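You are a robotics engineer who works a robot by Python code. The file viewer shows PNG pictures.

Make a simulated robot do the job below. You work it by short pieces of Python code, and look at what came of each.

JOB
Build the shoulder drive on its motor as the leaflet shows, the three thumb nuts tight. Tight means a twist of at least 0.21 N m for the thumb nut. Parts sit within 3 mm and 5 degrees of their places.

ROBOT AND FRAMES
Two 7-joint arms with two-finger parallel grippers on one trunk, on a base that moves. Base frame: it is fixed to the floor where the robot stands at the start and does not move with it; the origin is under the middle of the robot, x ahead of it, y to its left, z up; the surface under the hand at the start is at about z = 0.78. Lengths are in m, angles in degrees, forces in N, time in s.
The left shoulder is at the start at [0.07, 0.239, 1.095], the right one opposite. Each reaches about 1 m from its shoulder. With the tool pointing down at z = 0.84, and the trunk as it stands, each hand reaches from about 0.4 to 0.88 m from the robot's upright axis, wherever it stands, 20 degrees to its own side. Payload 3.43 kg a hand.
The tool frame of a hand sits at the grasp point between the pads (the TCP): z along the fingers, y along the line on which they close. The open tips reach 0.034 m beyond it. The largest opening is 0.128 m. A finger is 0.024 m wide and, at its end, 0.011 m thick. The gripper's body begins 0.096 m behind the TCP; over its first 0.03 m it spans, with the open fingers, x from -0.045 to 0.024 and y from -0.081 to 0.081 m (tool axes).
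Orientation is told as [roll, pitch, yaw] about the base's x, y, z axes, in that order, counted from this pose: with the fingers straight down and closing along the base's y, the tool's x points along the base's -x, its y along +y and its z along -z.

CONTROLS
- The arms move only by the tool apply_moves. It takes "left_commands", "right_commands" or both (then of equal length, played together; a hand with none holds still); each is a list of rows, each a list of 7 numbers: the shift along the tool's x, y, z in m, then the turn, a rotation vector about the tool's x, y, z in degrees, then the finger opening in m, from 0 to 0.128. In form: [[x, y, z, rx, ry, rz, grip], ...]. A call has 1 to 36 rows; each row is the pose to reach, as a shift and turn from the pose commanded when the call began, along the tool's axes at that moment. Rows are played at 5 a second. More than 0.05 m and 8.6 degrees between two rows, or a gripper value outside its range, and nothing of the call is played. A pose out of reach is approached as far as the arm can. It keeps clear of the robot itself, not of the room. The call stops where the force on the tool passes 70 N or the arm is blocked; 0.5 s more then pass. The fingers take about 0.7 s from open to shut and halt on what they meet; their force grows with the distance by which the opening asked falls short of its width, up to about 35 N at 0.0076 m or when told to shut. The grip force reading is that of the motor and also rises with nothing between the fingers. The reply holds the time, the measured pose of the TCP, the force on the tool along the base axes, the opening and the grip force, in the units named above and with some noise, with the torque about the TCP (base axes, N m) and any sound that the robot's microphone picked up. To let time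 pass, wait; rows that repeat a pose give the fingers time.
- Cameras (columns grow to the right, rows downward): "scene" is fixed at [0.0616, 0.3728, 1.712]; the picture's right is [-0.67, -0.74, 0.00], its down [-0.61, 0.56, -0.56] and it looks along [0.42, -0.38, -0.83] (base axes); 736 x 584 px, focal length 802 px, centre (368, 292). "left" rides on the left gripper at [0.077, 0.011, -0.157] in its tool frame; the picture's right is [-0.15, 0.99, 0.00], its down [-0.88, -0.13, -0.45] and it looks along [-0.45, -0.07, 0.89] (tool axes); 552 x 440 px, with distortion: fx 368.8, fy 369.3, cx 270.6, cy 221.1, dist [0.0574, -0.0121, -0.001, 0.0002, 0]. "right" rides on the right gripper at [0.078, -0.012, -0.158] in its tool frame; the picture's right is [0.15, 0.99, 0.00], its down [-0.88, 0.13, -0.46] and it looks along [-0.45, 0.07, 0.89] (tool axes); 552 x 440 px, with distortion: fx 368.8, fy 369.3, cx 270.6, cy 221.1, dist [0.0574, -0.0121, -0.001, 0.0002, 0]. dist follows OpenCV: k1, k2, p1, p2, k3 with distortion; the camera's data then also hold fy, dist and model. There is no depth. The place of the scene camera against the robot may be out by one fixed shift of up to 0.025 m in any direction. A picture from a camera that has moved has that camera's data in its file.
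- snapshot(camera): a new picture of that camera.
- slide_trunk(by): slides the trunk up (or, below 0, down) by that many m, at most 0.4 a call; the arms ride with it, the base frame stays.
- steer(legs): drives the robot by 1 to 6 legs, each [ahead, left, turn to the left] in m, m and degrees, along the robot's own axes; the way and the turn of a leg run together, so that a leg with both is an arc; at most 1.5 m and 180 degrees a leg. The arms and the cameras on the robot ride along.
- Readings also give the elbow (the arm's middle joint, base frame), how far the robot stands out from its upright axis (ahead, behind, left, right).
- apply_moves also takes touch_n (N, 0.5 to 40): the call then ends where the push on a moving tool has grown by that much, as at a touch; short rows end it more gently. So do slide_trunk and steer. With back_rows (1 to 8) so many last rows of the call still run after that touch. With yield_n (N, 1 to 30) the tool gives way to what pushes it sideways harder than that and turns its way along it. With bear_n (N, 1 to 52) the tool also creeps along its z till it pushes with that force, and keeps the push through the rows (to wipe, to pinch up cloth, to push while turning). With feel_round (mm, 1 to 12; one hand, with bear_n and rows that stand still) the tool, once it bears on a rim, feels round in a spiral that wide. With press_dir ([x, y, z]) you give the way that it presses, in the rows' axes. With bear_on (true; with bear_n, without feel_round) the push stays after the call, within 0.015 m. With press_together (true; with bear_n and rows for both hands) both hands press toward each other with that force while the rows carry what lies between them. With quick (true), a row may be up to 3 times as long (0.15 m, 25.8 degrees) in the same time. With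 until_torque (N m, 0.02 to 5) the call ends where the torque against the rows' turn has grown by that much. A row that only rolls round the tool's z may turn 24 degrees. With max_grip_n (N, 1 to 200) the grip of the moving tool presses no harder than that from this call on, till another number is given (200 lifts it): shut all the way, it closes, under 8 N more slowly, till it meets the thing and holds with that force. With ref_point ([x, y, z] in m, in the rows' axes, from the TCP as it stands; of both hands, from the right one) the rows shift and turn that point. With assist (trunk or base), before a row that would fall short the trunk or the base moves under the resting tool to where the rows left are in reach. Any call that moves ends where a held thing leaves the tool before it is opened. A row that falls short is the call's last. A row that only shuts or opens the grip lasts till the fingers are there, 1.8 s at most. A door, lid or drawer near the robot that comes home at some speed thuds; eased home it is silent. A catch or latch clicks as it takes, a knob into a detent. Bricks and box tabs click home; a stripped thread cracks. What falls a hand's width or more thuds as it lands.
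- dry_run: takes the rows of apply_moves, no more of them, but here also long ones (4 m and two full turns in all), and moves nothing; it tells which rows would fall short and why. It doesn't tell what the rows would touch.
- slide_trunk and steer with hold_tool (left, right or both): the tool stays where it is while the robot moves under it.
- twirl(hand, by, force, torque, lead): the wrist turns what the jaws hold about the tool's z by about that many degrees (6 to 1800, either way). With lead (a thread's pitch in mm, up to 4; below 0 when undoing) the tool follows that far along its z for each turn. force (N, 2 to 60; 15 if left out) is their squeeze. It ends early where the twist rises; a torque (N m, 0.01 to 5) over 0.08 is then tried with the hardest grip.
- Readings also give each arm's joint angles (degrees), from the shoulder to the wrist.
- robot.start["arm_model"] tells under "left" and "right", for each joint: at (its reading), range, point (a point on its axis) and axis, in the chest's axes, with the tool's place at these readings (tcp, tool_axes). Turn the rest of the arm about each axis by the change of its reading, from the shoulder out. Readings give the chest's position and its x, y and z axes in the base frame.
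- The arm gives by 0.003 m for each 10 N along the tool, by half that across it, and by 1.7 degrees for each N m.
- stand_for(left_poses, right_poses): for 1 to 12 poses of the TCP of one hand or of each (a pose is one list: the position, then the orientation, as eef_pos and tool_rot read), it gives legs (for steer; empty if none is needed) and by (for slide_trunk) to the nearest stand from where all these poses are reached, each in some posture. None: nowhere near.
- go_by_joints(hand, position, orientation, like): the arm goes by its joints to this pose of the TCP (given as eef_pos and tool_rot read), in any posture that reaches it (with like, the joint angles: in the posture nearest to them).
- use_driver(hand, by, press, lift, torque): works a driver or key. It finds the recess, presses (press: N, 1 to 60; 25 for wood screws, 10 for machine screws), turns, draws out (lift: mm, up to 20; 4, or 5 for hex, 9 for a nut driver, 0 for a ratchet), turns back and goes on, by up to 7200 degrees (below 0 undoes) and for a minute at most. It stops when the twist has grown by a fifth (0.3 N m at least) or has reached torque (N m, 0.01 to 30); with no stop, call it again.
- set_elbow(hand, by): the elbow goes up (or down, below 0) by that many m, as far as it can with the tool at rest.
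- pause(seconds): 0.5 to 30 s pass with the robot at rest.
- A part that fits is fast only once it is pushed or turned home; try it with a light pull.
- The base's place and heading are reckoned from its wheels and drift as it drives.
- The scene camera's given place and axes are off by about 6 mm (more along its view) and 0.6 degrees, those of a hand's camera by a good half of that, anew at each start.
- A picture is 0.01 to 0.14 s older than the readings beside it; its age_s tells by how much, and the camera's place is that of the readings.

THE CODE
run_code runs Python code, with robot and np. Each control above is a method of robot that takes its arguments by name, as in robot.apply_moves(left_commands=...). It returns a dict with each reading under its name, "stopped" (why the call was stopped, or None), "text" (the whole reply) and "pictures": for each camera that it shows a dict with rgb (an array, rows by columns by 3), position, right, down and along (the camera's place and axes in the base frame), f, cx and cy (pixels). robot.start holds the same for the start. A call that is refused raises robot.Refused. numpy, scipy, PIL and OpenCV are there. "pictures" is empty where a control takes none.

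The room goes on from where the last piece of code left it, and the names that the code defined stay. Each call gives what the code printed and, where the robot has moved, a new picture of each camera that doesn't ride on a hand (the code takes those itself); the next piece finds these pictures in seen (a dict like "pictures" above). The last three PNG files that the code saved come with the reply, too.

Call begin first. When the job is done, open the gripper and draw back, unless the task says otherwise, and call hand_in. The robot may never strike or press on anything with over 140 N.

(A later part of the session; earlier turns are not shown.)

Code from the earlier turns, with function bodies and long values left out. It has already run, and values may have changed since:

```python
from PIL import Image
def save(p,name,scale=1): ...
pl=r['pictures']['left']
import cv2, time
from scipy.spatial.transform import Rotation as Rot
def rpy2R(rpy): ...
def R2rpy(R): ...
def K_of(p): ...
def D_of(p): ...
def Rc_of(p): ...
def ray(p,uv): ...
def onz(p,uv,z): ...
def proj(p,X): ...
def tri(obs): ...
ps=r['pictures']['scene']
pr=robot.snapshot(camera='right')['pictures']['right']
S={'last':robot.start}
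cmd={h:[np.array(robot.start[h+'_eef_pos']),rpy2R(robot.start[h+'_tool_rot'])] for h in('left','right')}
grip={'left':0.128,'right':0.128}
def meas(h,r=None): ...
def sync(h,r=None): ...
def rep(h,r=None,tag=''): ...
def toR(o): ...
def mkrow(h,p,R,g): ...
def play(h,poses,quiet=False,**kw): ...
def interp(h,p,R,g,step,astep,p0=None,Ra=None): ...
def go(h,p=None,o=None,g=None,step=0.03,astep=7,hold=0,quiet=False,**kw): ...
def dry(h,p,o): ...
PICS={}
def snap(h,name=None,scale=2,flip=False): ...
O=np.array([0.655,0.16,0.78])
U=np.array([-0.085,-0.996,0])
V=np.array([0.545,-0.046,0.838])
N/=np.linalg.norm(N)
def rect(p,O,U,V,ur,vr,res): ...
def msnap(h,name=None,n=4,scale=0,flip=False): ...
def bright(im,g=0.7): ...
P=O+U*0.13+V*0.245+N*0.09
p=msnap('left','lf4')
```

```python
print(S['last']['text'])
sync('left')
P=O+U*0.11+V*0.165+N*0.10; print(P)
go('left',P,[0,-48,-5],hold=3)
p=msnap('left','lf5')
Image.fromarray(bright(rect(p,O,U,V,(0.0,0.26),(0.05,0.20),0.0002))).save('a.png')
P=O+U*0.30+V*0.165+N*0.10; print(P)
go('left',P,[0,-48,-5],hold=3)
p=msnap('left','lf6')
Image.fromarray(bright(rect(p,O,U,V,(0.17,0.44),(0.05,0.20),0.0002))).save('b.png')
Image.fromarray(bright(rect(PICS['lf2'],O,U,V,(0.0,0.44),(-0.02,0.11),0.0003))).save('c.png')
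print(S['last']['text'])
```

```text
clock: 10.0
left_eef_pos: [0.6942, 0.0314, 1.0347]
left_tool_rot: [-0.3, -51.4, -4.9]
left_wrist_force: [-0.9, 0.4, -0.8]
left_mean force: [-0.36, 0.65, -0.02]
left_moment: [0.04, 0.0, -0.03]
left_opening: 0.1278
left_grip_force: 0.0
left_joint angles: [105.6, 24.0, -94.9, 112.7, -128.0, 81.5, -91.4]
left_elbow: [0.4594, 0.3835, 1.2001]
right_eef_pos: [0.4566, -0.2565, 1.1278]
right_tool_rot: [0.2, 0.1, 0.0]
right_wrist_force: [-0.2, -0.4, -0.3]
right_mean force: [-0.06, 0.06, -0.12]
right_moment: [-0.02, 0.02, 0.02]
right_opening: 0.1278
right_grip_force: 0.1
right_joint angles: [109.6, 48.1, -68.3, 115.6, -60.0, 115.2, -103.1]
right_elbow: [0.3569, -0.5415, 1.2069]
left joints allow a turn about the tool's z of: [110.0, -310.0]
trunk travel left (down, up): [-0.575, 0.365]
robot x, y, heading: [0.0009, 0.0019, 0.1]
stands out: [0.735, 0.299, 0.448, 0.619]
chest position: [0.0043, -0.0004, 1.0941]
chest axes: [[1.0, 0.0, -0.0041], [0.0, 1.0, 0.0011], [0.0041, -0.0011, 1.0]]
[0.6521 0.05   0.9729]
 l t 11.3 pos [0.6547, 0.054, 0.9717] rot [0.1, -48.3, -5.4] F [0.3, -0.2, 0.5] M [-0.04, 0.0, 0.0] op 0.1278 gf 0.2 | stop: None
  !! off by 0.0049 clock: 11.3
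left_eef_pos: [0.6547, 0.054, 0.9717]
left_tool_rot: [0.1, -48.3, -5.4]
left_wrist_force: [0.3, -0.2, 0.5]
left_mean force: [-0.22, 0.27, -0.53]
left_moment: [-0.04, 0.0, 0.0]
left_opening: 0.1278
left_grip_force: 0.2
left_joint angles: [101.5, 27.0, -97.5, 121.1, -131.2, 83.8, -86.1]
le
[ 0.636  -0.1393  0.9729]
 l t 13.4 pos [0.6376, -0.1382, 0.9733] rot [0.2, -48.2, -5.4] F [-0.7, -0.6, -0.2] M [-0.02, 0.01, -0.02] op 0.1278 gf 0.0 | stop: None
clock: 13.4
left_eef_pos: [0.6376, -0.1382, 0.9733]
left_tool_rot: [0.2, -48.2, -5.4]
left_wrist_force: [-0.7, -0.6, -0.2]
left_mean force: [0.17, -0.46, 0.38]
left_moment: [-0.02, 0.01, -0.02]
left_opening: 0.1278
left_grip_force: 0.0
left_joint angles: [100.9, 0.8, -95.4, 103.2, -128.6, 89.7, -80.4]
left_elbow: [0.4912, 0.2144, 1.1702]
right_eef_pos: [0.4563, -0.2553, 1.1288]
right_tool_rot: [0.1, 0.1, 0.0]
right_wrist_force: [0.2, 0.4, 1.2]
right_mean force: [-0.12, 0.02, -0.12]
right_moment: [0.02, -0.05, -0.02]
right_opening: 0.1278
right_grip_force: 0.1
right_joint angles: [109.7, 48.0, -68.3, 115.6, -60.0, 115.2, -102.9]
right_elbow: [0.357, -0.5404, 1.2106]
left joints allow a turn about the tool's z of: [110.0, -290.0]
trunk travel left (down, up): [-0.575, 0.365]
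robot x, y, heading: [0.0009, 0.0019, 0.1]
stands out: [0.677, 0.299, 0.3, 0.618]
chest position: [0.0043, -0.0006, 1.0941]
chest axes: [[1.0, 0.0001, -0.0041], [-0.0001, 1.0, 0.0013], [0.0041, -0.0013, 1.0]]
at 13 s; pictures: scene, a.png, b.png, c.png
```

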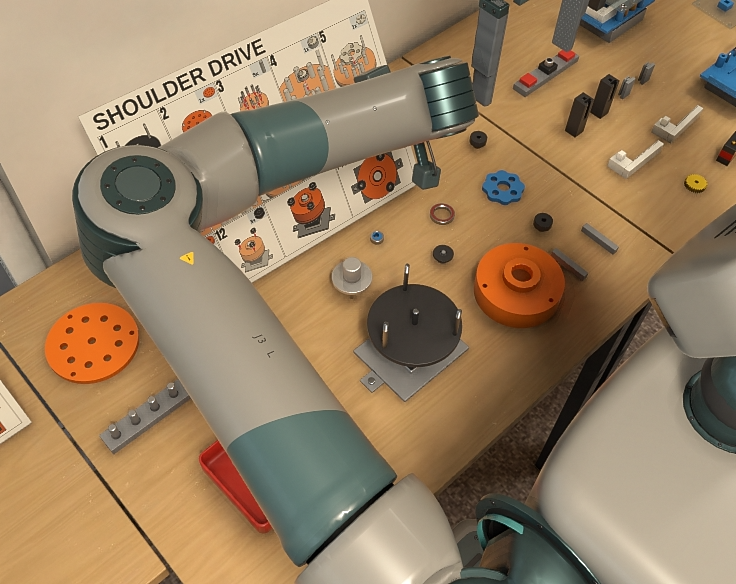

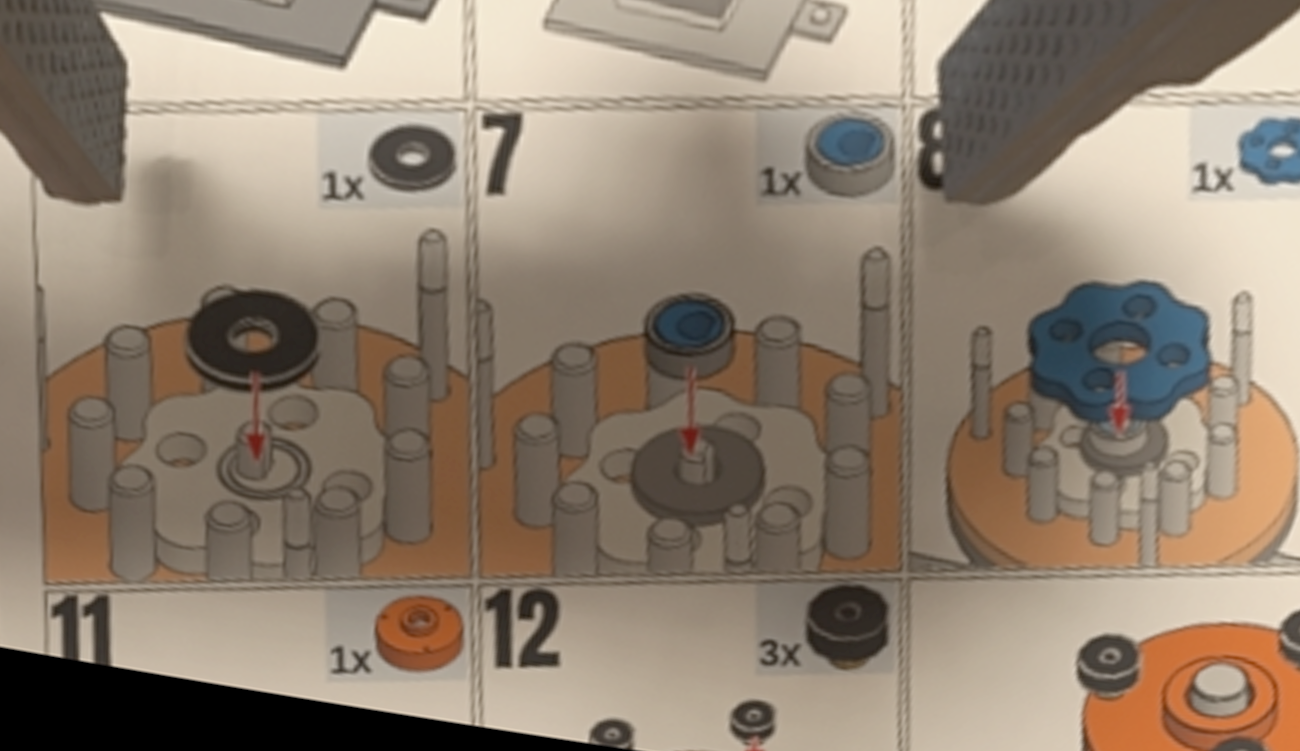

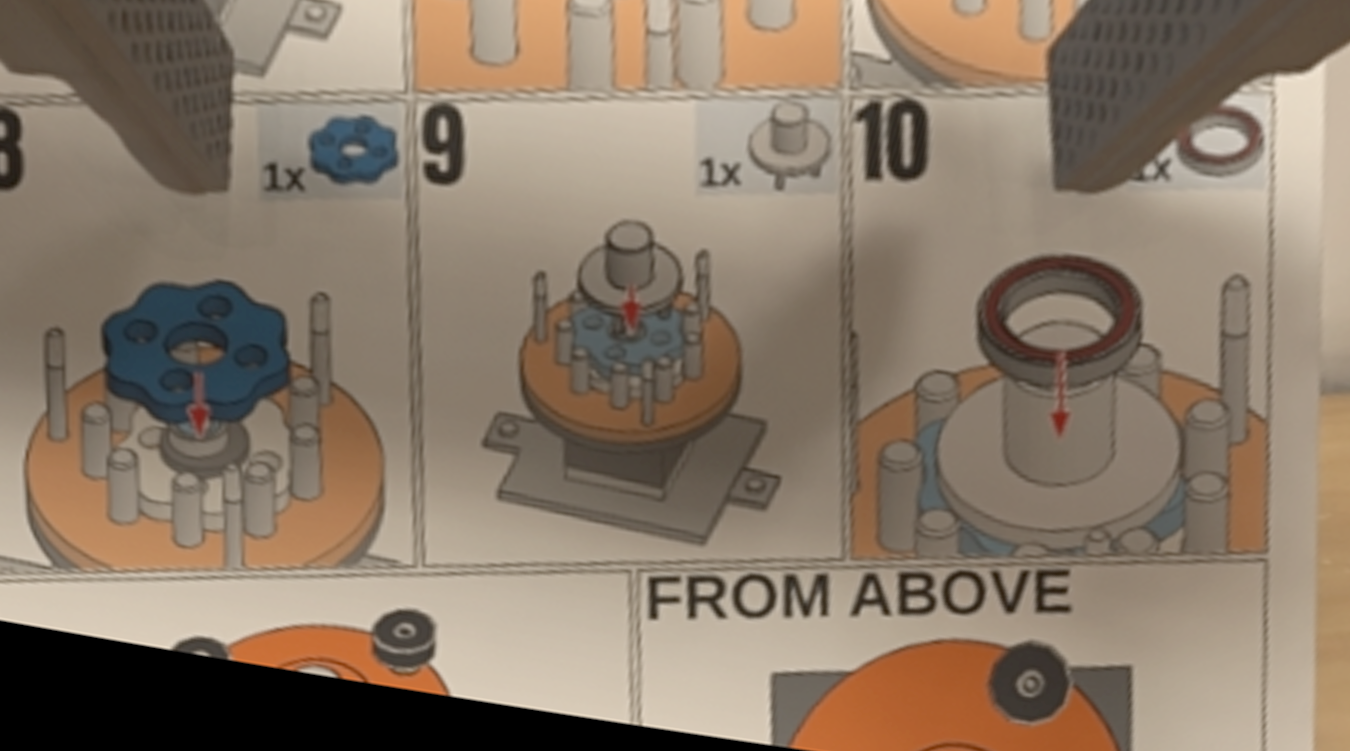

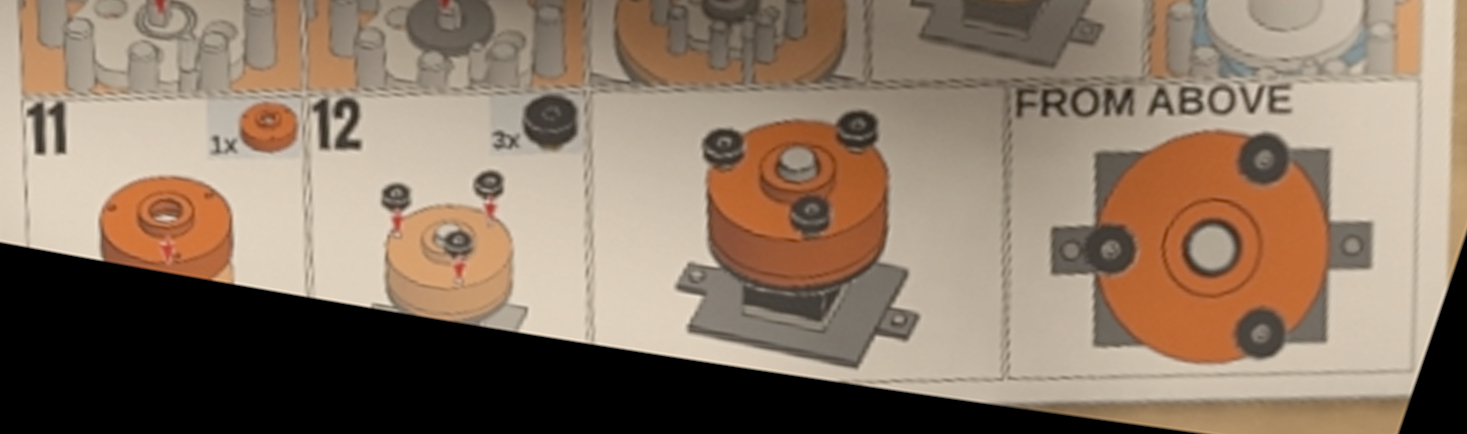

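```python
sync('left')
go('left',[0.55,0.0,1.04],[0,-30,0])
go('left',[0.52,0.15,1.02],[0,0,0])
for i in range(3):
    r=robot.pause(seconds=0.5); S['last']=r; rep('left')
print(cmd['left'][0]-meas('left')[0])
print(r['left_joint angles'])
L=[[0.70,0.27,0.815,0,0,0],[0.56,0.32,0.83,0,0,0],[0.29,0.16,0.815,0,0,0],[0.41,-0.04,0.90,0,0,0],[0.41,-0.04,1.0,0,0,0]]
Rr=[[0.70,-0.37,0.815,0,0,0],[0.38,-0.2,0.85,0,0,0],[0.41,-0.04,0.90,0,0,0],[0.41,-0.04,1.0,0,0,0]]
print(robot.stand_for(left_poses=L,right_poses=Rr)['text'])
for q in L: print(q); dry('left',q[:3],q[3:])
for q in Rr: print(q); dry('right',q[:3],q[3:])
```

```text
l t 15.2 pos [0.5489, -0.0024, 1.0396] rot [-0.1, -30.0, 0.3] F [0.4, 0.0, 0.7] M [0.01, 0.01, -0.03] op 0.1278 gf 0.0 | stop: None
 l t 17.1 pos [0.5173, 0.1506, 1.02] rot [-0.2, 0.0, 0.5] F [-0.3, 0.0, -0.6] M [-0.02, 0.01, -0.02] op 0.1278 gf 0.0 | stop: None
 l t 17.6 pos [0.5175, 0.1507, 1.0199] rot [-0.1, 0.0, 0.6] F [-0.2, 0.0, -0.7] M [0.02, -0.03, -0.01] op 0.1278 gf 0.0 | stop: None
 l t 18.1 pos [0.5175, 0.1506, 1.0199] rot [-0.1, -0.1, 0.6] F [-1.3, 0.3, -0.4] M [0.0, -0.01, 0.03] op 0.1278 gf 0.0 | stop: None
 l t 18.6 pos [0.5174, 0.1505, 1.0199] rot [-0.1, -0.1, 0.5] F [0.6, -0.2, -0.8] M [0.02, -0.01, -0.02] op 0.1278 gf 0.0 | stop: None
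[ 0.0026 -0.0005  0.0001]
[103.7, 36.6, -81.4, 113.5, -73.3, 100.5, -100.2]
legs: [[0.15, 0.0, 0.0]]
by: 0.3
[0.7, 0.27, 0.815, 0, 0, 0]
every row is in reach
[0.56, 0.32, 0.83, 0, 0, 0]
every row is in reach
[0.29, 0.16, 0.815, 0, 0, 0]
left hand would fall short: row 5, 6, 7 (row 5: joint 4 at its end (1 is at the shoulder); short by 0.019 m and 0.0 degrees; the last pose is in reach with the trunk moved by 0.2 m; with assist the robot looks for a place from which the rows are in reach)
[0.41, -0.04, 0.9, 0, 0, 0]
every row is in reach
[0.41, -0.04, 1.0, 0, 0, 0]
every row is in reach
[0.7, -0.37, 0.815, 0, 0, 0]
every row is in reach
[0.38, -0.2, 0.85, 0, 0, 0]
every row is in reach
[0.41, -0.04, 0.9, 0, 0, 0]
every row is in reach
[0.41, -0.04, 1.0, 0, 0, 0]
every row is in reach
at 19 s; pictures: scene
```

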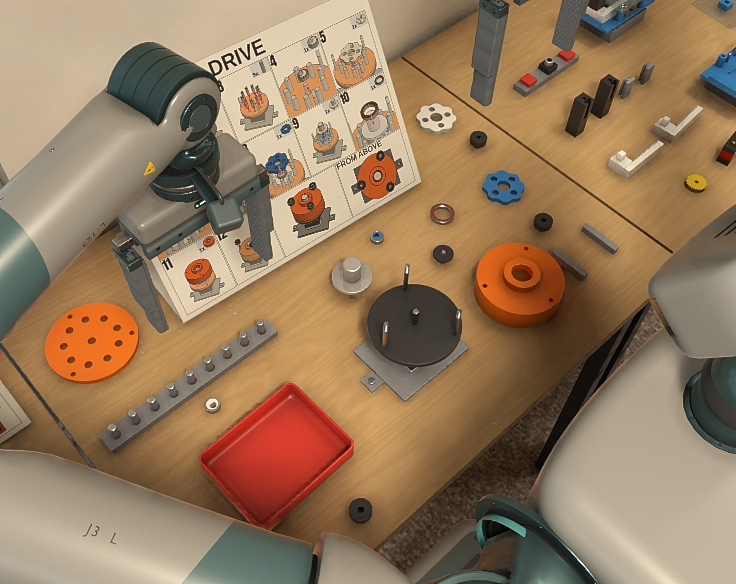

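```python
r=robot.slide_trunk(by=0.2); S['last']=r; sync('left'); sync('right'); print(r['text'])
def err(h,p,R):
    pm,Rm=meas(h); return (np.array(p)-pm), Rot.from_matrix(R@Rm.T).as_rotvec(degrees=True)
def goto(h,p=None,o=None,g=None,tol=0.0004,atol=0.25,it=3,quiet=False,**kw):
    pm,Rm=meas(h)
    p=pm if p is None else np.array(p,float); R=cmd[h][1] if o is None else toR(o)
    for i in range(it+1):
        sync(h)
        rows=interp(h,p,R,grip[h] if g is None else g,kw.get('step',0.03),kw.get('astep',7))
        rows+=[rows[-1]]*1
        k2={k:v for k,v in kw.items() if k not in('step','astep')}
        while rows:
            r=play(h,rows[:36],quiet=True,**k2); rows=rows[36:]
            if r['stopped']: break
        e,a=err(h,p,R)
        if r['stopped'] or (np.linalg.norm(e)<tol and np.linalg.norm(a)<atol): break
    if not quiet or r['stopped']: rep(h,r,'it%d err %s %s'%(i,np.round(e*1000,1),np.round(a,1)))
    return r
goto('left',[0.45,0.05,1.02],0)
for d in [(0.001,0,0),(0.001,0,0),(-0.001,0,0),(-0.001,0,0),(0,0.001,0),(0,0.001,0),(0,-0.001,0),(0,-0.001,0),(0,0,-0.02),(0,0,0.02)]:
    p0=meas('left')[0]; sync('left'); go('left',p0+d,hold=1,quiet=True); print(d,np.round((meas('left')[0]-p0)*1000,1),S['last']['left_tool_rot'])
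```

```text
clock: 21.7
left_eef_pos: [0.5194, 0.1503, 1.2179]
left_tool_rot: [-0.1, 0.0, 0.6]
left_wrist_force: [-0.7, -0.6, 1.3]
left_moment: [0.03, -0.01, -0.02]
left_opening: 0.1278
left_grip_force: 0.0
left_joint angles: [104.1, 36.7, -81.9, 113.5, -73.1, 100.2, -100.3]
left_elbow: [0.4213, 0.4676, 1.3849]
right_eef_pos: [0.4561, -0.2556, 1.3288]
right_tool_rot: [0.1, 0.1, 0.0]
right_wrist_force: [0.4, -0.2, -0.4]
right_moment: [-0.01, 0.04, 0.02]
right_opening: 0.1278
right_grip_force: 0.0
right_joint angles: [109.7, 48.2, -68.6, 115.8, -60.0, 115.0, -103.1]
right_elbow: [0.3555, -0.5396, 1.4104]
trunk travel left (down, up): [-0.775, 0.165]
robot x, y, heading: [0.0009, 0.0019, 0.1]
stands out: [0.565, 0.299, 0.541, 0.618]
chest position: [0.0055, -0.0007, 1.295]
chest axes: [[1.0, 0.0, -0.0041], [0.0, 1.0, 0.0004], [0.0041, -0.0004, 1.0]]
it3 err [ 0.3 -0.5 -0.3] [ 0.1  0.3 -0.1] l t 25.5 pos [0.4497, 0.0505, 1.0203] rot [-0.1, -0.3, 0.1] F [0.0, 0.7, -0.5] M [-0.05, 0.04, -0.02] op 0.1278 gf 0.1 | stop: None
(0.001, 0, 0) [ 2.4 -0.1 -0.7] [-0.1, -0.3, 0.1]
(0.001, 0, 0) [ 1.6  0.2 -1.2] [-0.1, -0.2, 0.1]
(-0.001, 0, 0) [-2.7  0.7  0.6] [-0.1, -0.3, 0.1]
(-0.001, 0, 0) [0.  0.1 0. ] [-0.1, -0.3, 0.1]
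(0, 0.001, 0) [-1.4  0.9  1.9] [-0.1, -0.3, 0.1]
(0, 0.001, 0) [ 0.5  0.6 -1.2] [-0.1, -0.3, 0.1]
(0, -0.001, 0) [ 0.2 -0.4 -0.6] [-0.1, -0.3, 0.1]
(0, -0.001, 0) [ 0.3 -2.6  1.7] [-0.1, -0.3, 0.1]
(0, 0, -0.02) [  0.4   0.5 -20.3] [-0.3, 0.1, 0.1]
(0, 0, 0.02) [-0.5 -0.3 19.6] [-0.3, 0.2, 0.1]
at 32 s; pictures: scene
```

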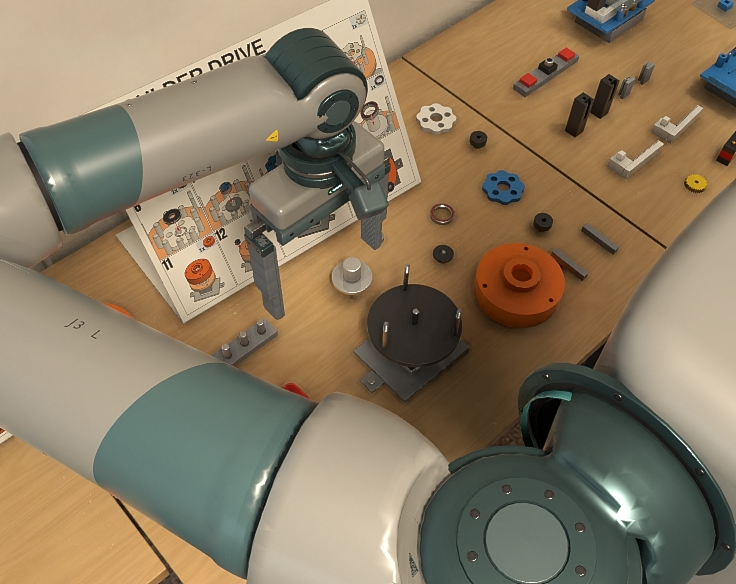

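```python
def raw(h,rows,**kw):
    r=robot.apply_moves(**{h+'_commands':[[float(x) for x in q] for q in rows]},**kw); S['last']=r; sync(h); return r
def show(h,r): print(r['clock'],r[h+'_eef_pos'],r[h+'_tool_rot'],r[h+'_joint angles'],r[h+'_elbow'],r['chest position'],r['chest axes'][0][2],r['chest axes'][1][2])
show('left',S['last'])
print('zero')
for i in range(4): show('left',raw('left',[[0,0,0,0,0,0,0.128]]*2))
print('zero long')
for i in range(2): show('left',raw('left',[[0,0,0,0,0,0,0.128]]*8))
print('1mm x long')
for i in range(4): show('left',raw('left',[[-0.001,0,0,0,0,0,0.128]]*6))
print('pause')
for i in range(2): show('left',robot.pause(seconds=1))
print('1mm x back')
for i in range(4): show('left',raw('left',[[0.001,0,0,0,0,0,0.128]]*1))
print('0.3mm y')
for i in range(6): show('left',raw('left',[[0,0.0003,0,0,0,0,0.128]]*2))
```

```text
31.9 [0.4505, 0.0501, 1.0201] [-0.3, 0.2, 0.1] [87.5, 24.8, -93.0, 124.5, -94.2, 87.6, -80.1] [0.4696, 0.3906, 1.2729] [0.0057, -0.001, 1.2919] -0.0038 0.0008
zero
32.3 [0.4507, 0.05, 1.0202] [-0.3, 0.2, 0.1] [87.5, 24.8, -92.9, 124.5, -94.2, 87.6, -80.1] [0.4696, 0.3906, 1.2729] [0.0058, -0.001, 1.2919] -0.0039 0.0008
32.8 [0.4508, 0.0499, 1.0201] [-0.3, 0.2, 0.1] [87.5, 24.8, -92.9, 124.5, -94.2, 87.6, -80.1] [0.4696, 0.3906, 1.2729] [0.0059, -0.001, 1.2919] -0.0039 0.0008
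33.3 [0.4508, 0.05, 1.0201] [-0.3, 0.2, 0.1] [87.5, 24.8, -92.9, 124.5, -94.2, 87.6, -80.1] [0.4696, 0.3906, 1.2729] [0.0059, -0.001, 1.2919] -0.0039 0.0008
33.8 [0.4507, 0.05, 1.0201] [-0.3, 0.2, 0.1] [87.5, 24.8, -92.9, 124.5, -94.2, 87.6, -80.1] [0.4696, 0.3906, 1.2729] [0.0059, -0.001, 1.2919] -0.0039 0.0008
zero long
35.5 [0.4508, 0.05, 1.0201] [-0.3, 0.2, 0.1] [87.5, 24.8, -92.9, 124.5, -94.2, 87.6, -80.1] [0.4696, 0.3906, 1.2729] [0.0059, -0.001, 1.2919] -0.0039 0.0008
37.2 [0.4508, 0.05, 1.0201] [-0.3, 0.2, 0.1] [87.5, 24.8, -92.9, 124.5, -94.2, 87.6, -80.1] [0.4696, 0.3906, 1.2729] [0.0059, -0.001, 1.2919] -0.0039 0.0008
1mm x long
38.5 [0.4519, 0.0503, 1.0214] [-0.3, 0.2, 0.1] [87.6, 24.9, -92.9, 124.4, -94.2, 87.6, -80.3] [0.4735, 0.3917, 1.2735] [0.0059, -0.001, 1.2919] -0.0039 0.0008
39.8 [0.4526, 0.051, 1.0204] [-0.3, 0.2, 0.1] [87.6, 25.0, -92.9, 124.2, -94.1, 87.6, -80.5] [0.4722, 0.391, 1.2739] [0.0059, -0.001, 1.2919] -0.0039 0.0008
41.1 [0.4536, 0.0506, 1.0192] [-0.3, 0.2, 0.1] [87.5, 25.0, -92.9, 124.2, -94.2, 87.6, -80.6] [0.4719, 0.391, 1.2718] [0.0059, -0.001, 1.2919] -0.0039 0.0008
42.4 [0.4537, 0.0506, 1.0192] [-0.3, 0.2, 0.1] [87.5, 25.0, -92.9, 124.2, -94.2, 87.6, -80.6] [0.4719, 0.391, 1.2718] [0.0059, -0.001, 1.2919] -0.0039 0.0008
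pause
43.4 [0.4537, 0.0506, 1.0192] [-0.3, 0.2, 0.1] [87.5, 25.0, -92.9, 124.2, -94.2, 87.6, -80.6] [0.4719, 0.391, 1.2718] [0.0059, -0.001, 1.2919] -0.0039 0.0008
44.4 [0.4537, 0.0506, 1.0192] [-0.3, 0.2, 0.1] [87.5, 25.0, -92.9, 124.2, -94.2, 87.6, -80.6] [0.4719, 0.391, 1.2718] [0.0059, -0.001, 1.2919] -0.0039 0.0008
1mm x back
44.7 [0.4537, 0.0506, 1.0192] [-0.3, 0.2, 0.1] [87.5, 25.0, -92.9, 124.2, -94.2, 87.6, -80.6] [0.4719, 0.391, 1.2718] [0.0059, -0.001, 1.2919] -0.0039 0.0008
45.4 [0.4528, 0.0502, 1.0194] [-0.3, 0.2, 0.1] [87.4, 24.9, -93.0, 124.3, -94.3, 87.6, -80.3] [0.4686, 0.3892, 1.2715] [0.0059, -0.001, 1.2919] -0.0039 0.0008
45.7 [0.4527, 0.0501, 1.0197] [-0.3, 0.2, 0.1] [87.4, 24.8, -93.0, 124.3, -94.3, 87.6, -80.3] [0.4686, 0.3892, 1.2715] [0.0059, -0.001, 1.2919] -0.0039 0.0008
46.3 [0.4502, 0.0506, 1.0199] [-0.3, 0.2, 0.1] [87.4, 24.9, -93.0, 124.7, -94.3, 87.6, -80.0] [0.4686, 0.3892, 1.2715] [0.0058, -0.001, 1.2919] -0.0039 0.0008
0.3mm y
46.8 [0.4493, 0.0513, 1.0182] [-0.3, 0.2, 0.1] [87.4, 25.0, -93.0, 124.8, -94.4, 87.6, -80.0] [0.4697, 0.3928, 1.2735] [0.0059, -0.0011, 1.2919] -0.0039 0.0008
47.3 [0.4493, 0.0514, 1.0183] [-0.3, 0.2, 0.1] [87.4, 25.1, -93.0, 124.8, -94.4, 87.6, -80.0] [0.4697, 0.3928, 1.2735] [0.0059, -0.001, 1.2919] -0.0039 0.0008
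47.8 [0.4493, 0.0514, 1.0184] [-0.3, 0.2, 0.1] [87.4, 25.0, -93.0, 124.8, -94.4, 87.6, -80.0] [0.4697, 0.3928, 1.2735] [0.0059, -0.001, 1.2919] -0.0039 0.0008
48.3 [0.4493, 0.0514, 1.0184] [-0.3, 0.2, 0.1] [87.4, 25.0, -93.0, 124.8, -94.4, 87.6, -80.0] [0.4697, 0.3928, 1.2735] [0.0059, -0.001, 1.2919] -0.0039 0.0008
48.8 [0.449, 0.0518, 1.0184] [-0.3, 0.2, 0.1] [87.4, 25.1, -93.0, 124.9, -94.4, 87.6, -80.0] [0.4704, 0.3918, 1.2708] [0.0059, -0.001, 1.2919] -0.004 0.0008
49.3 [0.4511, 0.0522, 1.0187] [-0.3, 0.2, 0.1] [87.4, 25.1, -93.0, 124.8, -94.3, 87.6, -80.1] [0.4678, 0.3916, 1.2727] [0.0059, -0.001, 1.2919] -0.0039 0.0008
at 49 s; pictures: scene
```

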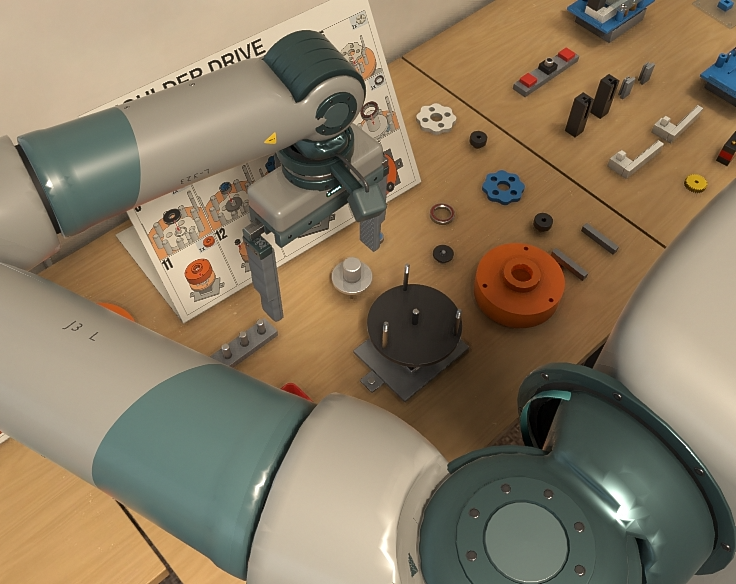

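```python
def gray(p): return cv2.cvtColor(np.asarray(p['rgb']).astype(np.uint8),cv2.COLOR_RGB2GRAY)
p0=snap('left','t0',2)
g0=gray(p0); mask=np.zeros_like(g0); mask[10:140,20:530]=255
f0=cv2.goodFeaturesToTrack(g0,80,0.03,8,mask=mask)
X0=onz(p0,f0.reshape(-1,2),0.79)
m0=meas('left')[0]; c=np.zeros(3)
for d in [(0.001,0,0)]*4+[(-0.001,0,0)]*4+[(0,0.0003,0)]*5+[(0,-0.0005,0)]*3+[(0.02,0.02,0),(-0.02,-0.02,0),(0,0,-0.03),(0,0,0.03)]:
    r=raw('left',[[-d[0],d[1],-d[2],0,0,0,0.128]]*3); c+=d
    p=snap('left'); f1,st,_=cv2.calcOpticalFlowPyrLK(g0,gray(p),f0,None,winSize=(15,15),maxLevel=4)
    X1=onz(p0,f1.reshape(-1,2),0.79); dd=-np.median((X1-X0)[st.ravel()==1],0)
    print('cmd',np.round(c*1000,1),'seen',np.round(dd[:2]*1000,2),'read',np.round((meas('left')[0]-m0)*1000,1),r['left_tool_rot'],np.round(p['position']-meas('left')[0],4),p['along'])
```

```text
cmd [1. 0. 0.] seen [ 0.49 -0.09] read [ 0.4 -0.1  0.2] [-0.3, 0.2, 0.1] [-0.0776  0.0128  0.1573] [ 0.446  -0.0711 -0.8923]
cmd [2. 0. 0.] seen [ 2.69 -0.47] read [0.8 0.1 0.9] [-0.3, 0.2, 0.1] [-0.0764  0.0123  0.1564] [ 0.4481 -0.0711 -0.8911]
cmd [3. 0. 0.] seen [ 3.34 -0.  ] read [1.3 1.  0. ] [-0.3, 0.2, 0.1] [-0.0759  0.0117  0.1581] [ 0.4481 -0.0707 -0.8911]
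cmd [4. 0. 0.] seen [ 5.61 -0.36] read [ 2.7 -0.5  0.7] [-0.3, 0.2, 0.1] [-0.075   0.0127  0.1564] [ 0.4458 -0.0717 -0.8922]
cmd [3. 0. 0.] seen [ 4.56 -0.25] read [ 2.7 -0.6  0. ] [-0.3, 0.2, 0.1] [-0.0764  0.0141  0.1575] [ 0.4495 -0.0729 -0.8903]
cmd [2. 0. 0.] seen [2.97 1.48] read [ 0.2  0.5 -0.5] [-0.3, 0.2, 0.1] [-0.0752  0.0143  0.1579] [ 0.4486 -0.071  -0.8909]
cmd [1. 0. 0.] seen [1.5  0.21] read [-0.3  0.7  1. ] [-0.3, 0.2, 0.1] [-0.0745  0.0123  0.1562] [ 0.4473 -0.0701 -0.8916]
cmd [0. 0. 0.] seen [0.11 0.01] read [-0.2  1.2  1.3] [-0.3, 0.2, 0.1] [-0.0775  0.0121  0.1558] [ 0.4486 -0.0723 -0.8908]
cmd [0.  0.3 0. ] seen [ 0.16 -0.02] read [-0.2  1.2  1.3] [-0.3, 0.2, 0.1] [-0.0775  0.0121  0.1558] [ 0.4485 -0.0723 -0.8909]
cmd [0.  0.6 0. ] seen [0.14 0.16] read [-0.2  1.2  1.3] [-0.3, 0.2, 0.1] [-0.0775  0.0121  0.1558] [ 0.4485 -0.0722 -0.8909]
cmd [0.  0.9 0. ] seen [0.47 1.44] read [0.8 2.1 1.1] [-0.4, 0.2, 0.1] [-0.0779  0.0129  0.1562] [ 0.449  -0.0725 -0.8906]
cmd [0.  1.2 0. ] seen [0.39 2.25] read [-1.2  2.7 -0.6] [-0.3, 0.2, 0.1] [-0.076   0.0128  0.1575] [ 0.4487 -0.0724 -0.8907]
cmd [0.  1.5 0. ] seen [0.55 2.64] read [-1.1  2.7 -0.5] [-0.3, 0.2, 0.1] [-0.076   0.0128  0.1574] [ 0.4488 -0.0723 -0.8907]
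cmd [0. 1. 0.] seen [0.52 2.49] read [-1.1  2.7 -0.5] [-0.3, 0.2, 0.1] [-0.076   0.0128  0.1574] [ 0.4488 -0.0723 -0.8907]
cmd [0.  0.5 0. ] seen [0.17 1.24] read [-0.5  1.6  0.5] [-0.3, 0.2, 0.1] [-0.0769  0.013   0.1566] [ 0.4487 -0.0722 -0.8907]
cmd [ 0. -0.  0.] seen [-0.08  0.64] read [-0.7 -0.5  0.1] [-0.3, 0.2, 0.1] [-0.0752  0.0153  0.1563] [ 0.4465 -0.0718 -0.8918]
cmd [20. 20.  0.] seen [25.83 26.94] read [20.6 19.6  2.2] [-0.1, 0.1, 0.0] [-0.0776  0.0117  0.1549] [ 0.4487 -0.0667 -0.8912]
cmd [0. 0. 0.] seen [2.98 3.18] read [ 0.1  0.1 -0.5] [0.1, -0.2, 0.1] [-0.0756  0.0125  0.1571] [ 0.4512 -0.065  -0.8901]
cmd [  0.   0. -30.] seen [-1.47 15.63] read [ -0.4   0.  -30.1] [-0.1, 0.0, 0.0] [-0.0762  0.0123  0.1558] [ 0.4477 -0.0684 -0.8916]
cmd [0. 0. 0.] seen [2.08 2.54] read [-0.2  1.9  0.3] [-0.2, -0.1, 0.1] [-0.0759  0.0113  0.1551] [ 0.4513 -0.0674 -0.8898]
at 64 s; pictures: scene, t0.png
```

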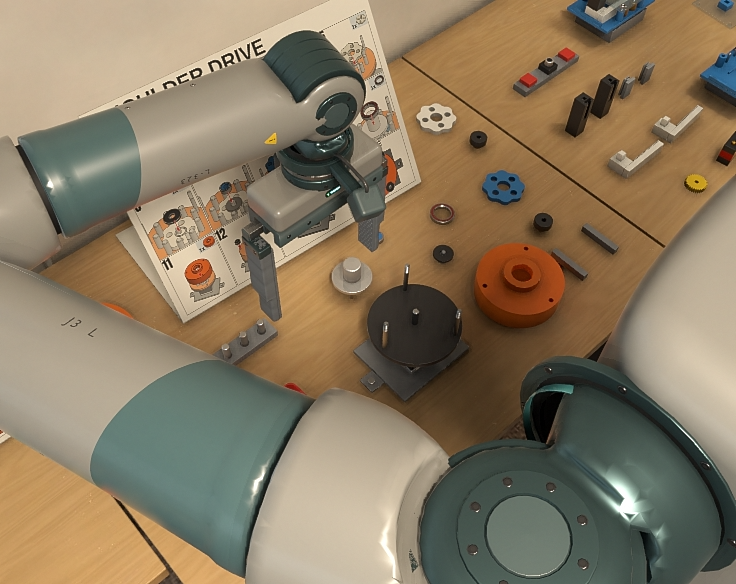

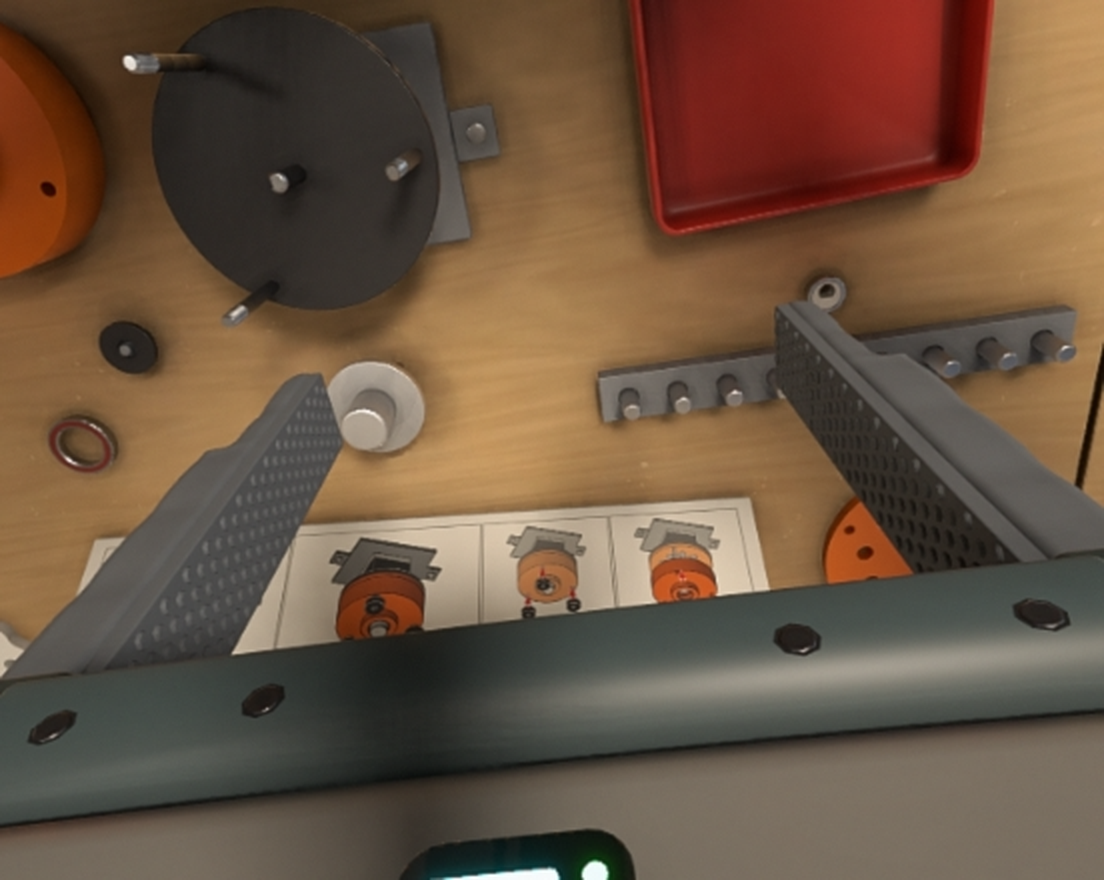

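```python
t0=PICS['t0']
def h2(u,v,s=2): return ((u+0.5)/s-0.5,(v+0.5)/s-0.5)
for n,a,b in [('near',(131,63),(965,62)),('left',(393,171),(1081,188)),('far',(231,319),(888,259)),('shaft',(279,182),(948,168)),('out',(364,429),(818,368)),('spacer',(125,351),(634,251)),('ring',(83,444),(536,316)),('coverhole',(48,189),(685,112)),('pin9',(630,411),(1001,413)),('farbase',(272,288),(851,245))]:
    print(n,tri([(t0,h2(*a)),(pr,h2(*b))]))
print('pin9',tri([(t0,h2(630,411)),(pl,h2(339,213))]))
print('pin1',tri([(t0,h2(1067,352)),(pl,h2(733,149))]))
print('wcam',tri([(t0,h2(826,295)),(pl,h2(520,100))]))
```

```text
near (array([ 0.3536, -0.0714,  0.8964]), [array([-1. , -2.5]), array([-0.7,  1.8])])
left (array([0.3978, 0.0063, 0.8974]), [array([-0.4, -1.4]), array([-0.4,  1. ])])
far (array([ 0.4433, -0.0707,  0.8928]), [array([-0.2, -0.6]), array([-0.1,  0.5])])
shaft (array([ 0.3985, -0.0452,  0.8679]), [array([-0.4, -1.1]), array([-0.3,  0.9])])
out (array([ 0.5292, -0.0554,  0.8224]), [array([0.1, 0.4]), array([ 0. , -0.3])])
spacer (array([ 0.4797, -0.186 ,  0.7844]), [array([-0.3, -0.7]), array([-0.1,  0.6])])
ring (array([ 0.5378, -0.2441,  0.7694]), [array([-0.1, -0.2]), array([-0. ,  0.2])])
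coverhole (array([ 0.3928, -0.176 ,  0.804 ]), [array([-0.5, -1.1]), array([-0.2,  0.9])])
pin9 (array([0.5476, 0.0866, 0.8069]), [array([0.5, 1.6]), array([ 0. , -1.3])])
farbase (array([ 0.4452, -0.071 ,  0.8442]), [array([0.3, 0.8]), array([ 0.1, -0.7])])
pin9 (array([0.5521, 0.0867, 0.794 ]), [array([-0.3,  0.4]), array([ 0.2, -0.4])])
pin1 (array([0.5493, 0.3137, 0.7998]), [array([-1.1,  1.1]), array([ 0.8, -1.2])])
wcam (array([0.5089, 0.2003, 0.7716]), [array([-0.8,  1.1]), array([ 0.6, -1.2])])
at 64 s; pictures: none, as the robot has not moved
```

```python
def mv(h,p=None,o=None,g=None,**kw):
    # long move: resync with the reading, then go
    sync(h); kw.setdefault('hold',2); return go(h,p,o,g,**kw)
def rollto(h,yaw,p=None,**kw):
    # turn by explicit yaw (unwrapped)
    y0=YAW[h]; n=max(1,int(np.ceil(abs(yaw-y0)/120)))
    p0=meas(h)[0]; p=p0 if p is None else np.array(p,float); sync(h)
    for i in range(1,n+1):
        r=go(h,p0+(p-p0)*i/n,float(y0+(yaw-y0)*i/n),astep=8,hold=2 if i==n else 0,quiet=i<n,**kw)
    YAW[h]=yaw; return r
YAW={'left':0,'right':0}
def mosaic(names,fn,cols=2,s=1.5,crop=None):
    ims=[np.asarray(PICS[n]['rgb']).astype(np.uint8) for n in names]
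    if crop: ims=[i[crop[1]:crop[3],crop[0]:crop[2]] for i in ims]
    while len(ims)%cols: ims.append(np.zeros_like(ims[0]))
    M=np.vstack([np.hstack(ims[i:i+cols]) for i in range(0,len(ims),cols)])
    Image.fromarray(cv2.resize(M,None,fx=s,fy=s,interpolation=cv2.INTER_CUBIC)).save(fn)
C=np.array([0.399,-0.045,0.845])
for yaw in [0,-80,90,180]:
    d=np.array([np.cos(np.radians(yaw)),np.sin(np.radians(yaw)),0])
    rollto('left',yaw,C+d*0.02+[0,0,0.105]); msnap('left','m%d'%yaw); print(S['last']['left_joint angles'])
mosaic(['m0','m-80','m90','m180'],'a.png',crop=(0,0,552,330))
```

```text
l t 65.3 pos [0.4172, -0.0467, 0.9523] rot [-0.1, 0.0, 0.1] F [0.5, 0.4, 1.0] M [0.01, 0.02, -0.03] op 0.1278 gf 0.0 | stop: None
[80.2, 10.0, -98.0, 117.6, -103.2, 86.0, -71.1]
 l t 68.0 pos [0.404, -0.0649, 0.9492] rot [-0.2, 0.3, -80.2] F [-0.3, 0.8, 0.5] M [0.01, -0.02, -0.01] op 0.1278 gf 0.0 | stop: None
[84.8, 6.2, -103.5, 117.1, -101.1, 80.1, -147.7]
 l t 73.5 pos [0.3987, -0.0239, 0.9474] rot [0.4, 0.2, 90.2] F [-0.1, 0.8, -0.6] M [0.02, 0.0, -0.04] op 0.1278 gf 0.0 | stop: None
[71.5, 13.2, -90.1, 122.8, -107.5, 95.9, 18.7]
 l t 76.9 pos [0.3786, -0.0434, 0.9516] rot [0.0, 0.6, 180.0] F [-0.2, -0.6, -0.1] M [0.0, -0.03, 0.01] op 0.1278 gf 0.1 | stop: None
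[70.9, 9.4, -90.1, 123.6, -108.2, 97.9, 112.9]
at 77 s; pictures: scene, a.png
```

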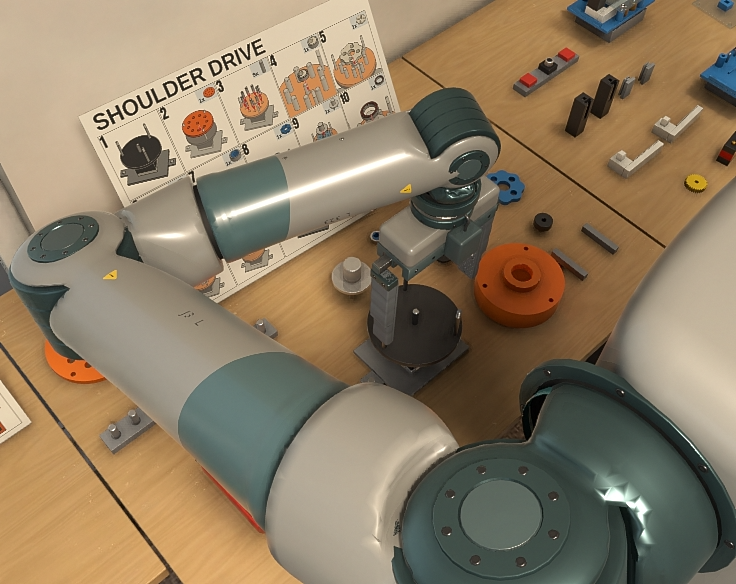

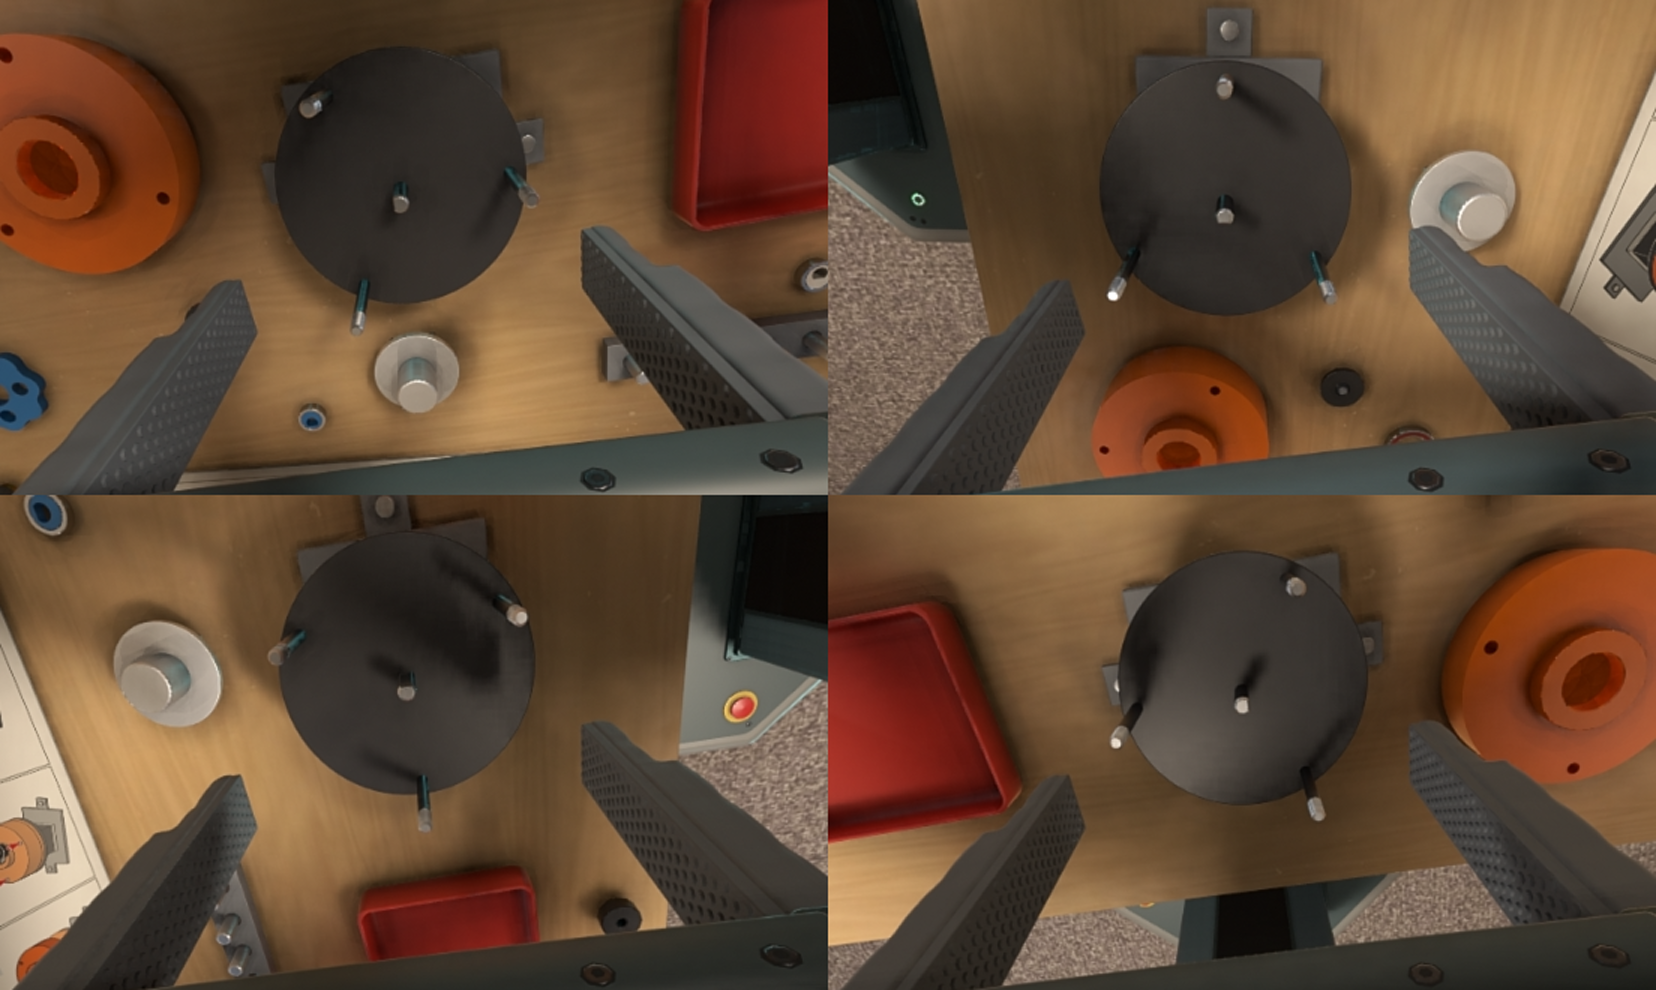

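```python
from scipy.optimize import least_squares
from scipy.ndimage import map_coordinates, gaussian_filter
HE={'left':np.zeros(6),'right':np.zeros(6)}   # mount error: shift (camera axes, m), turn (rad)
NOM={'left':np.array([0.077,0.011,-0.157]),'right':np.array([0.078,-0.012,-0.158])}
def hand_of(p): return p.get('hand','left')
def cam(p,he=None,d=None):
    he=HE[hand_of(p)] if he is None else he
    Rc=Rc_of(p); pos=p['position']+Rc@he[:3]; Rc=Rc@Rot.from_rotvec(he[3:]).as_matrix()
    d=p.get('d') if d is None else d
    if d is not None: pos=pos+d[:3]; Rc=Rot.from_rotvec(d[3:]).as_matrix()@Rc
    return {'position':pos,'right':Rc[:,0],'down':Rc[:,1],'along':Rc[:,2],'Rc':Rc,'f':p['f'],'fy':p['fy'],'cx':p['cx'],'cy':p['cy'],'dist':p['dist'],'rgb':p['rgb']}
def pj(c,X):
    Xc=(np.atleast_2d(X)-c['position'])@c['Rc']; x=Xc[:,0]/Xc[:,2];y=Xc[:,1]/Xc[:,2]
    k1,k2,p1,p2,k3=c['dist'];r2=x*x+y*y;f=1+k1*r2+k2*r2**2
    return np.c_[c['f']*(x*f+2*p1*x*y+p2*(r2+2*x*x))+c['cx'],c['fy']*(y*f+p1*(r2+2*y*y)+2*p2*x*y)+c['cy']]
def circ(c4,th): return np.c_[c4[0]+c4[3]*np.cos(th),c4[1]+c4[3]*np.sin(th),np.full(len(th),c4[2])]
def samp(img,uv): return np.stack([map_coordinates(img[...,k],[uv[...,1],uv[...,0]],order=3,mode='nearest') for k in range(img.shape[2])],-1)
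from scipy.ndimage import spline_filter
def coef(p):
    if 'coef' not in p: p['coef']=np.stack([spline_filter(gaussian_filter(np.asarray(p['rgb'])[...,k].astype(float),0.5),3) for k in range(3)],-1)
    return p['coef']
def samp2(p,uv):
    C_=coef(p); return np.stack([map_coordinates(C_[...,k],[uv[...,1],uv[...,0]],order=3,mode='nearest',prefilter=False) for k in range(3)],-1)
def edges_at(p,uv,nrm,w,wt=None,ming=6):
    s=np.arange(-w,w+1e-6,0.2); pts=uv[:,None,:]+s[None,:,None]*nrm[:,None,:]
    v=samp2(p,pts); g=np.gradient(v,0.2,axis=1)
    g=np.linalg.norm(g,axis=2) if wt is None else g@np.array(wt,float)
    k=np.argmax(g[:,1:-1],1)+1; i=np.arange(len(uv)); a,b,c=g[i,k-1],g[i,k],g[i,k+1]
    den=a-2*b+c; off=np.where(den<0,0.5*(a-c)/np.minimum(den,-1e-9),0)
    ok=(b>ming)&(b>=a)&(b>=c)&(uv[:,0]>3)&(uv[:,0]<548)&(uv[:,1]>3)&(uv[:,1]<436)
    return uv+(s[k]+np.clip(off,-1,1)*0.2)[:,None]*nrm,ok,b
def cedges(p,c,c4,n=60,w=2.5,wt=None,side=None,mask=None,ming=6,th=None):
    th=np.linspace(0,2*np.pi,n,endpoint=False) if th is None else th
    X=circ(c4,th); uv=pj(c,X); t=pj(c,circ(c4,th+0.01))-pj(c,circ(c4,th-0.01))
    nrm=np.c_[t[:,1],-t[:,0]]; nrm/=np.linalg.norm(nrm,axis=1,keepdims=True)
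    o=pj(c,circ(np.array(c4)*[1,1,1,1.02],th))-uv; nrm*=np.sign((o*nrm).sum(1))[:,None]
    e,ok,b=edges_at(p,uv,nrm,w,wt,ming)
    if side:
        f=((c['position']-X)[:,:2]*np.c_[np.cos(th),np.sin(th)]).sum(1)
        ok&=(f<0.004) if side=='far' else (f>-0.004)
    if mask is not None: ok&=mask(uv)
    return th[ok],e[ok],nrm[ok]
def overlay(p,c,curves,fn=None,box=None,s=4,pts=None,g=1.0):
    im=np.asarray(p['rgb']).astype(np.uint8)
    if g!=1: im=bright(im,g)
    if box is None:
        A=np.vstack([pj(c,X) for X in curves]); box=(int(max(0,A[:,0].min()-15)),int(max(0,A[:,1].min()-15)),int(min(552,A[:,0].max()+15)),int(min(440,A[:,1].max()+15)))
    im=cv2.resize(im[box[1]:box[3],box[0]:box[2]],None,fx=s,fy=s,interpolation=cv2.INTER_CUBIC)
    T=lambda uv:(((uv-np.array(box[:2])+0.5)*s-0.5)*16).astype(np.int32)
    for X in curves:
        for q in T(pj(c,X)): cv2.circle(im,tuple(map(int,q)),14,(0,255,0),-1,cv2.LINE_AA,4)
    if pts is not None:
        for q in T(np.atleast_2d(pts)): cv2.circle(im,tuple(map(int,q)),14,(255,0,255),-1,cv2.LINE_AA,4)
    if fn: Image.fromarray(im).save(fn)
    return im
def tile(ims,fn,cols=2):
    H=max(i.shape[0] for i in ims);W=max(i.shape[1] for i in ims)
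    ims=[np.pad(i,((0,H-i.shape[0]),(0,W-i.shape[1]),(0,0))) for i in ims]
    while len(ims)%cols: ims.append(np.zeros_like(ims[0]))
    Image.fromarray(np.vstack([np.hstack(ims[i:i+cols]) for i in range(0,len(ims),cols)])).save(fn)
TH=np.linspace(0,2*np.pi,40,endpoint=False)
ims=[]
for n in ['m0','m-80','m90','m180']:
    p=PICS[n];c=cam(p); u=pj(c,C)[0]; ims.append(overlay(p,c,[circ([*C,0.06],TH)],box=(int(u[0])-100,int(u[1])-100 if u[1]>100 else 0,int(u[0])+100,int(u[1])+115),s=4)); print(n,int(u[0])-100,int(u[1])-100)
tile(ims,'a.png')
```

```text
m0 166 25
m-80 165 29
m90 166 25
m180 166 25
at 77 s; pictures: a.png
```

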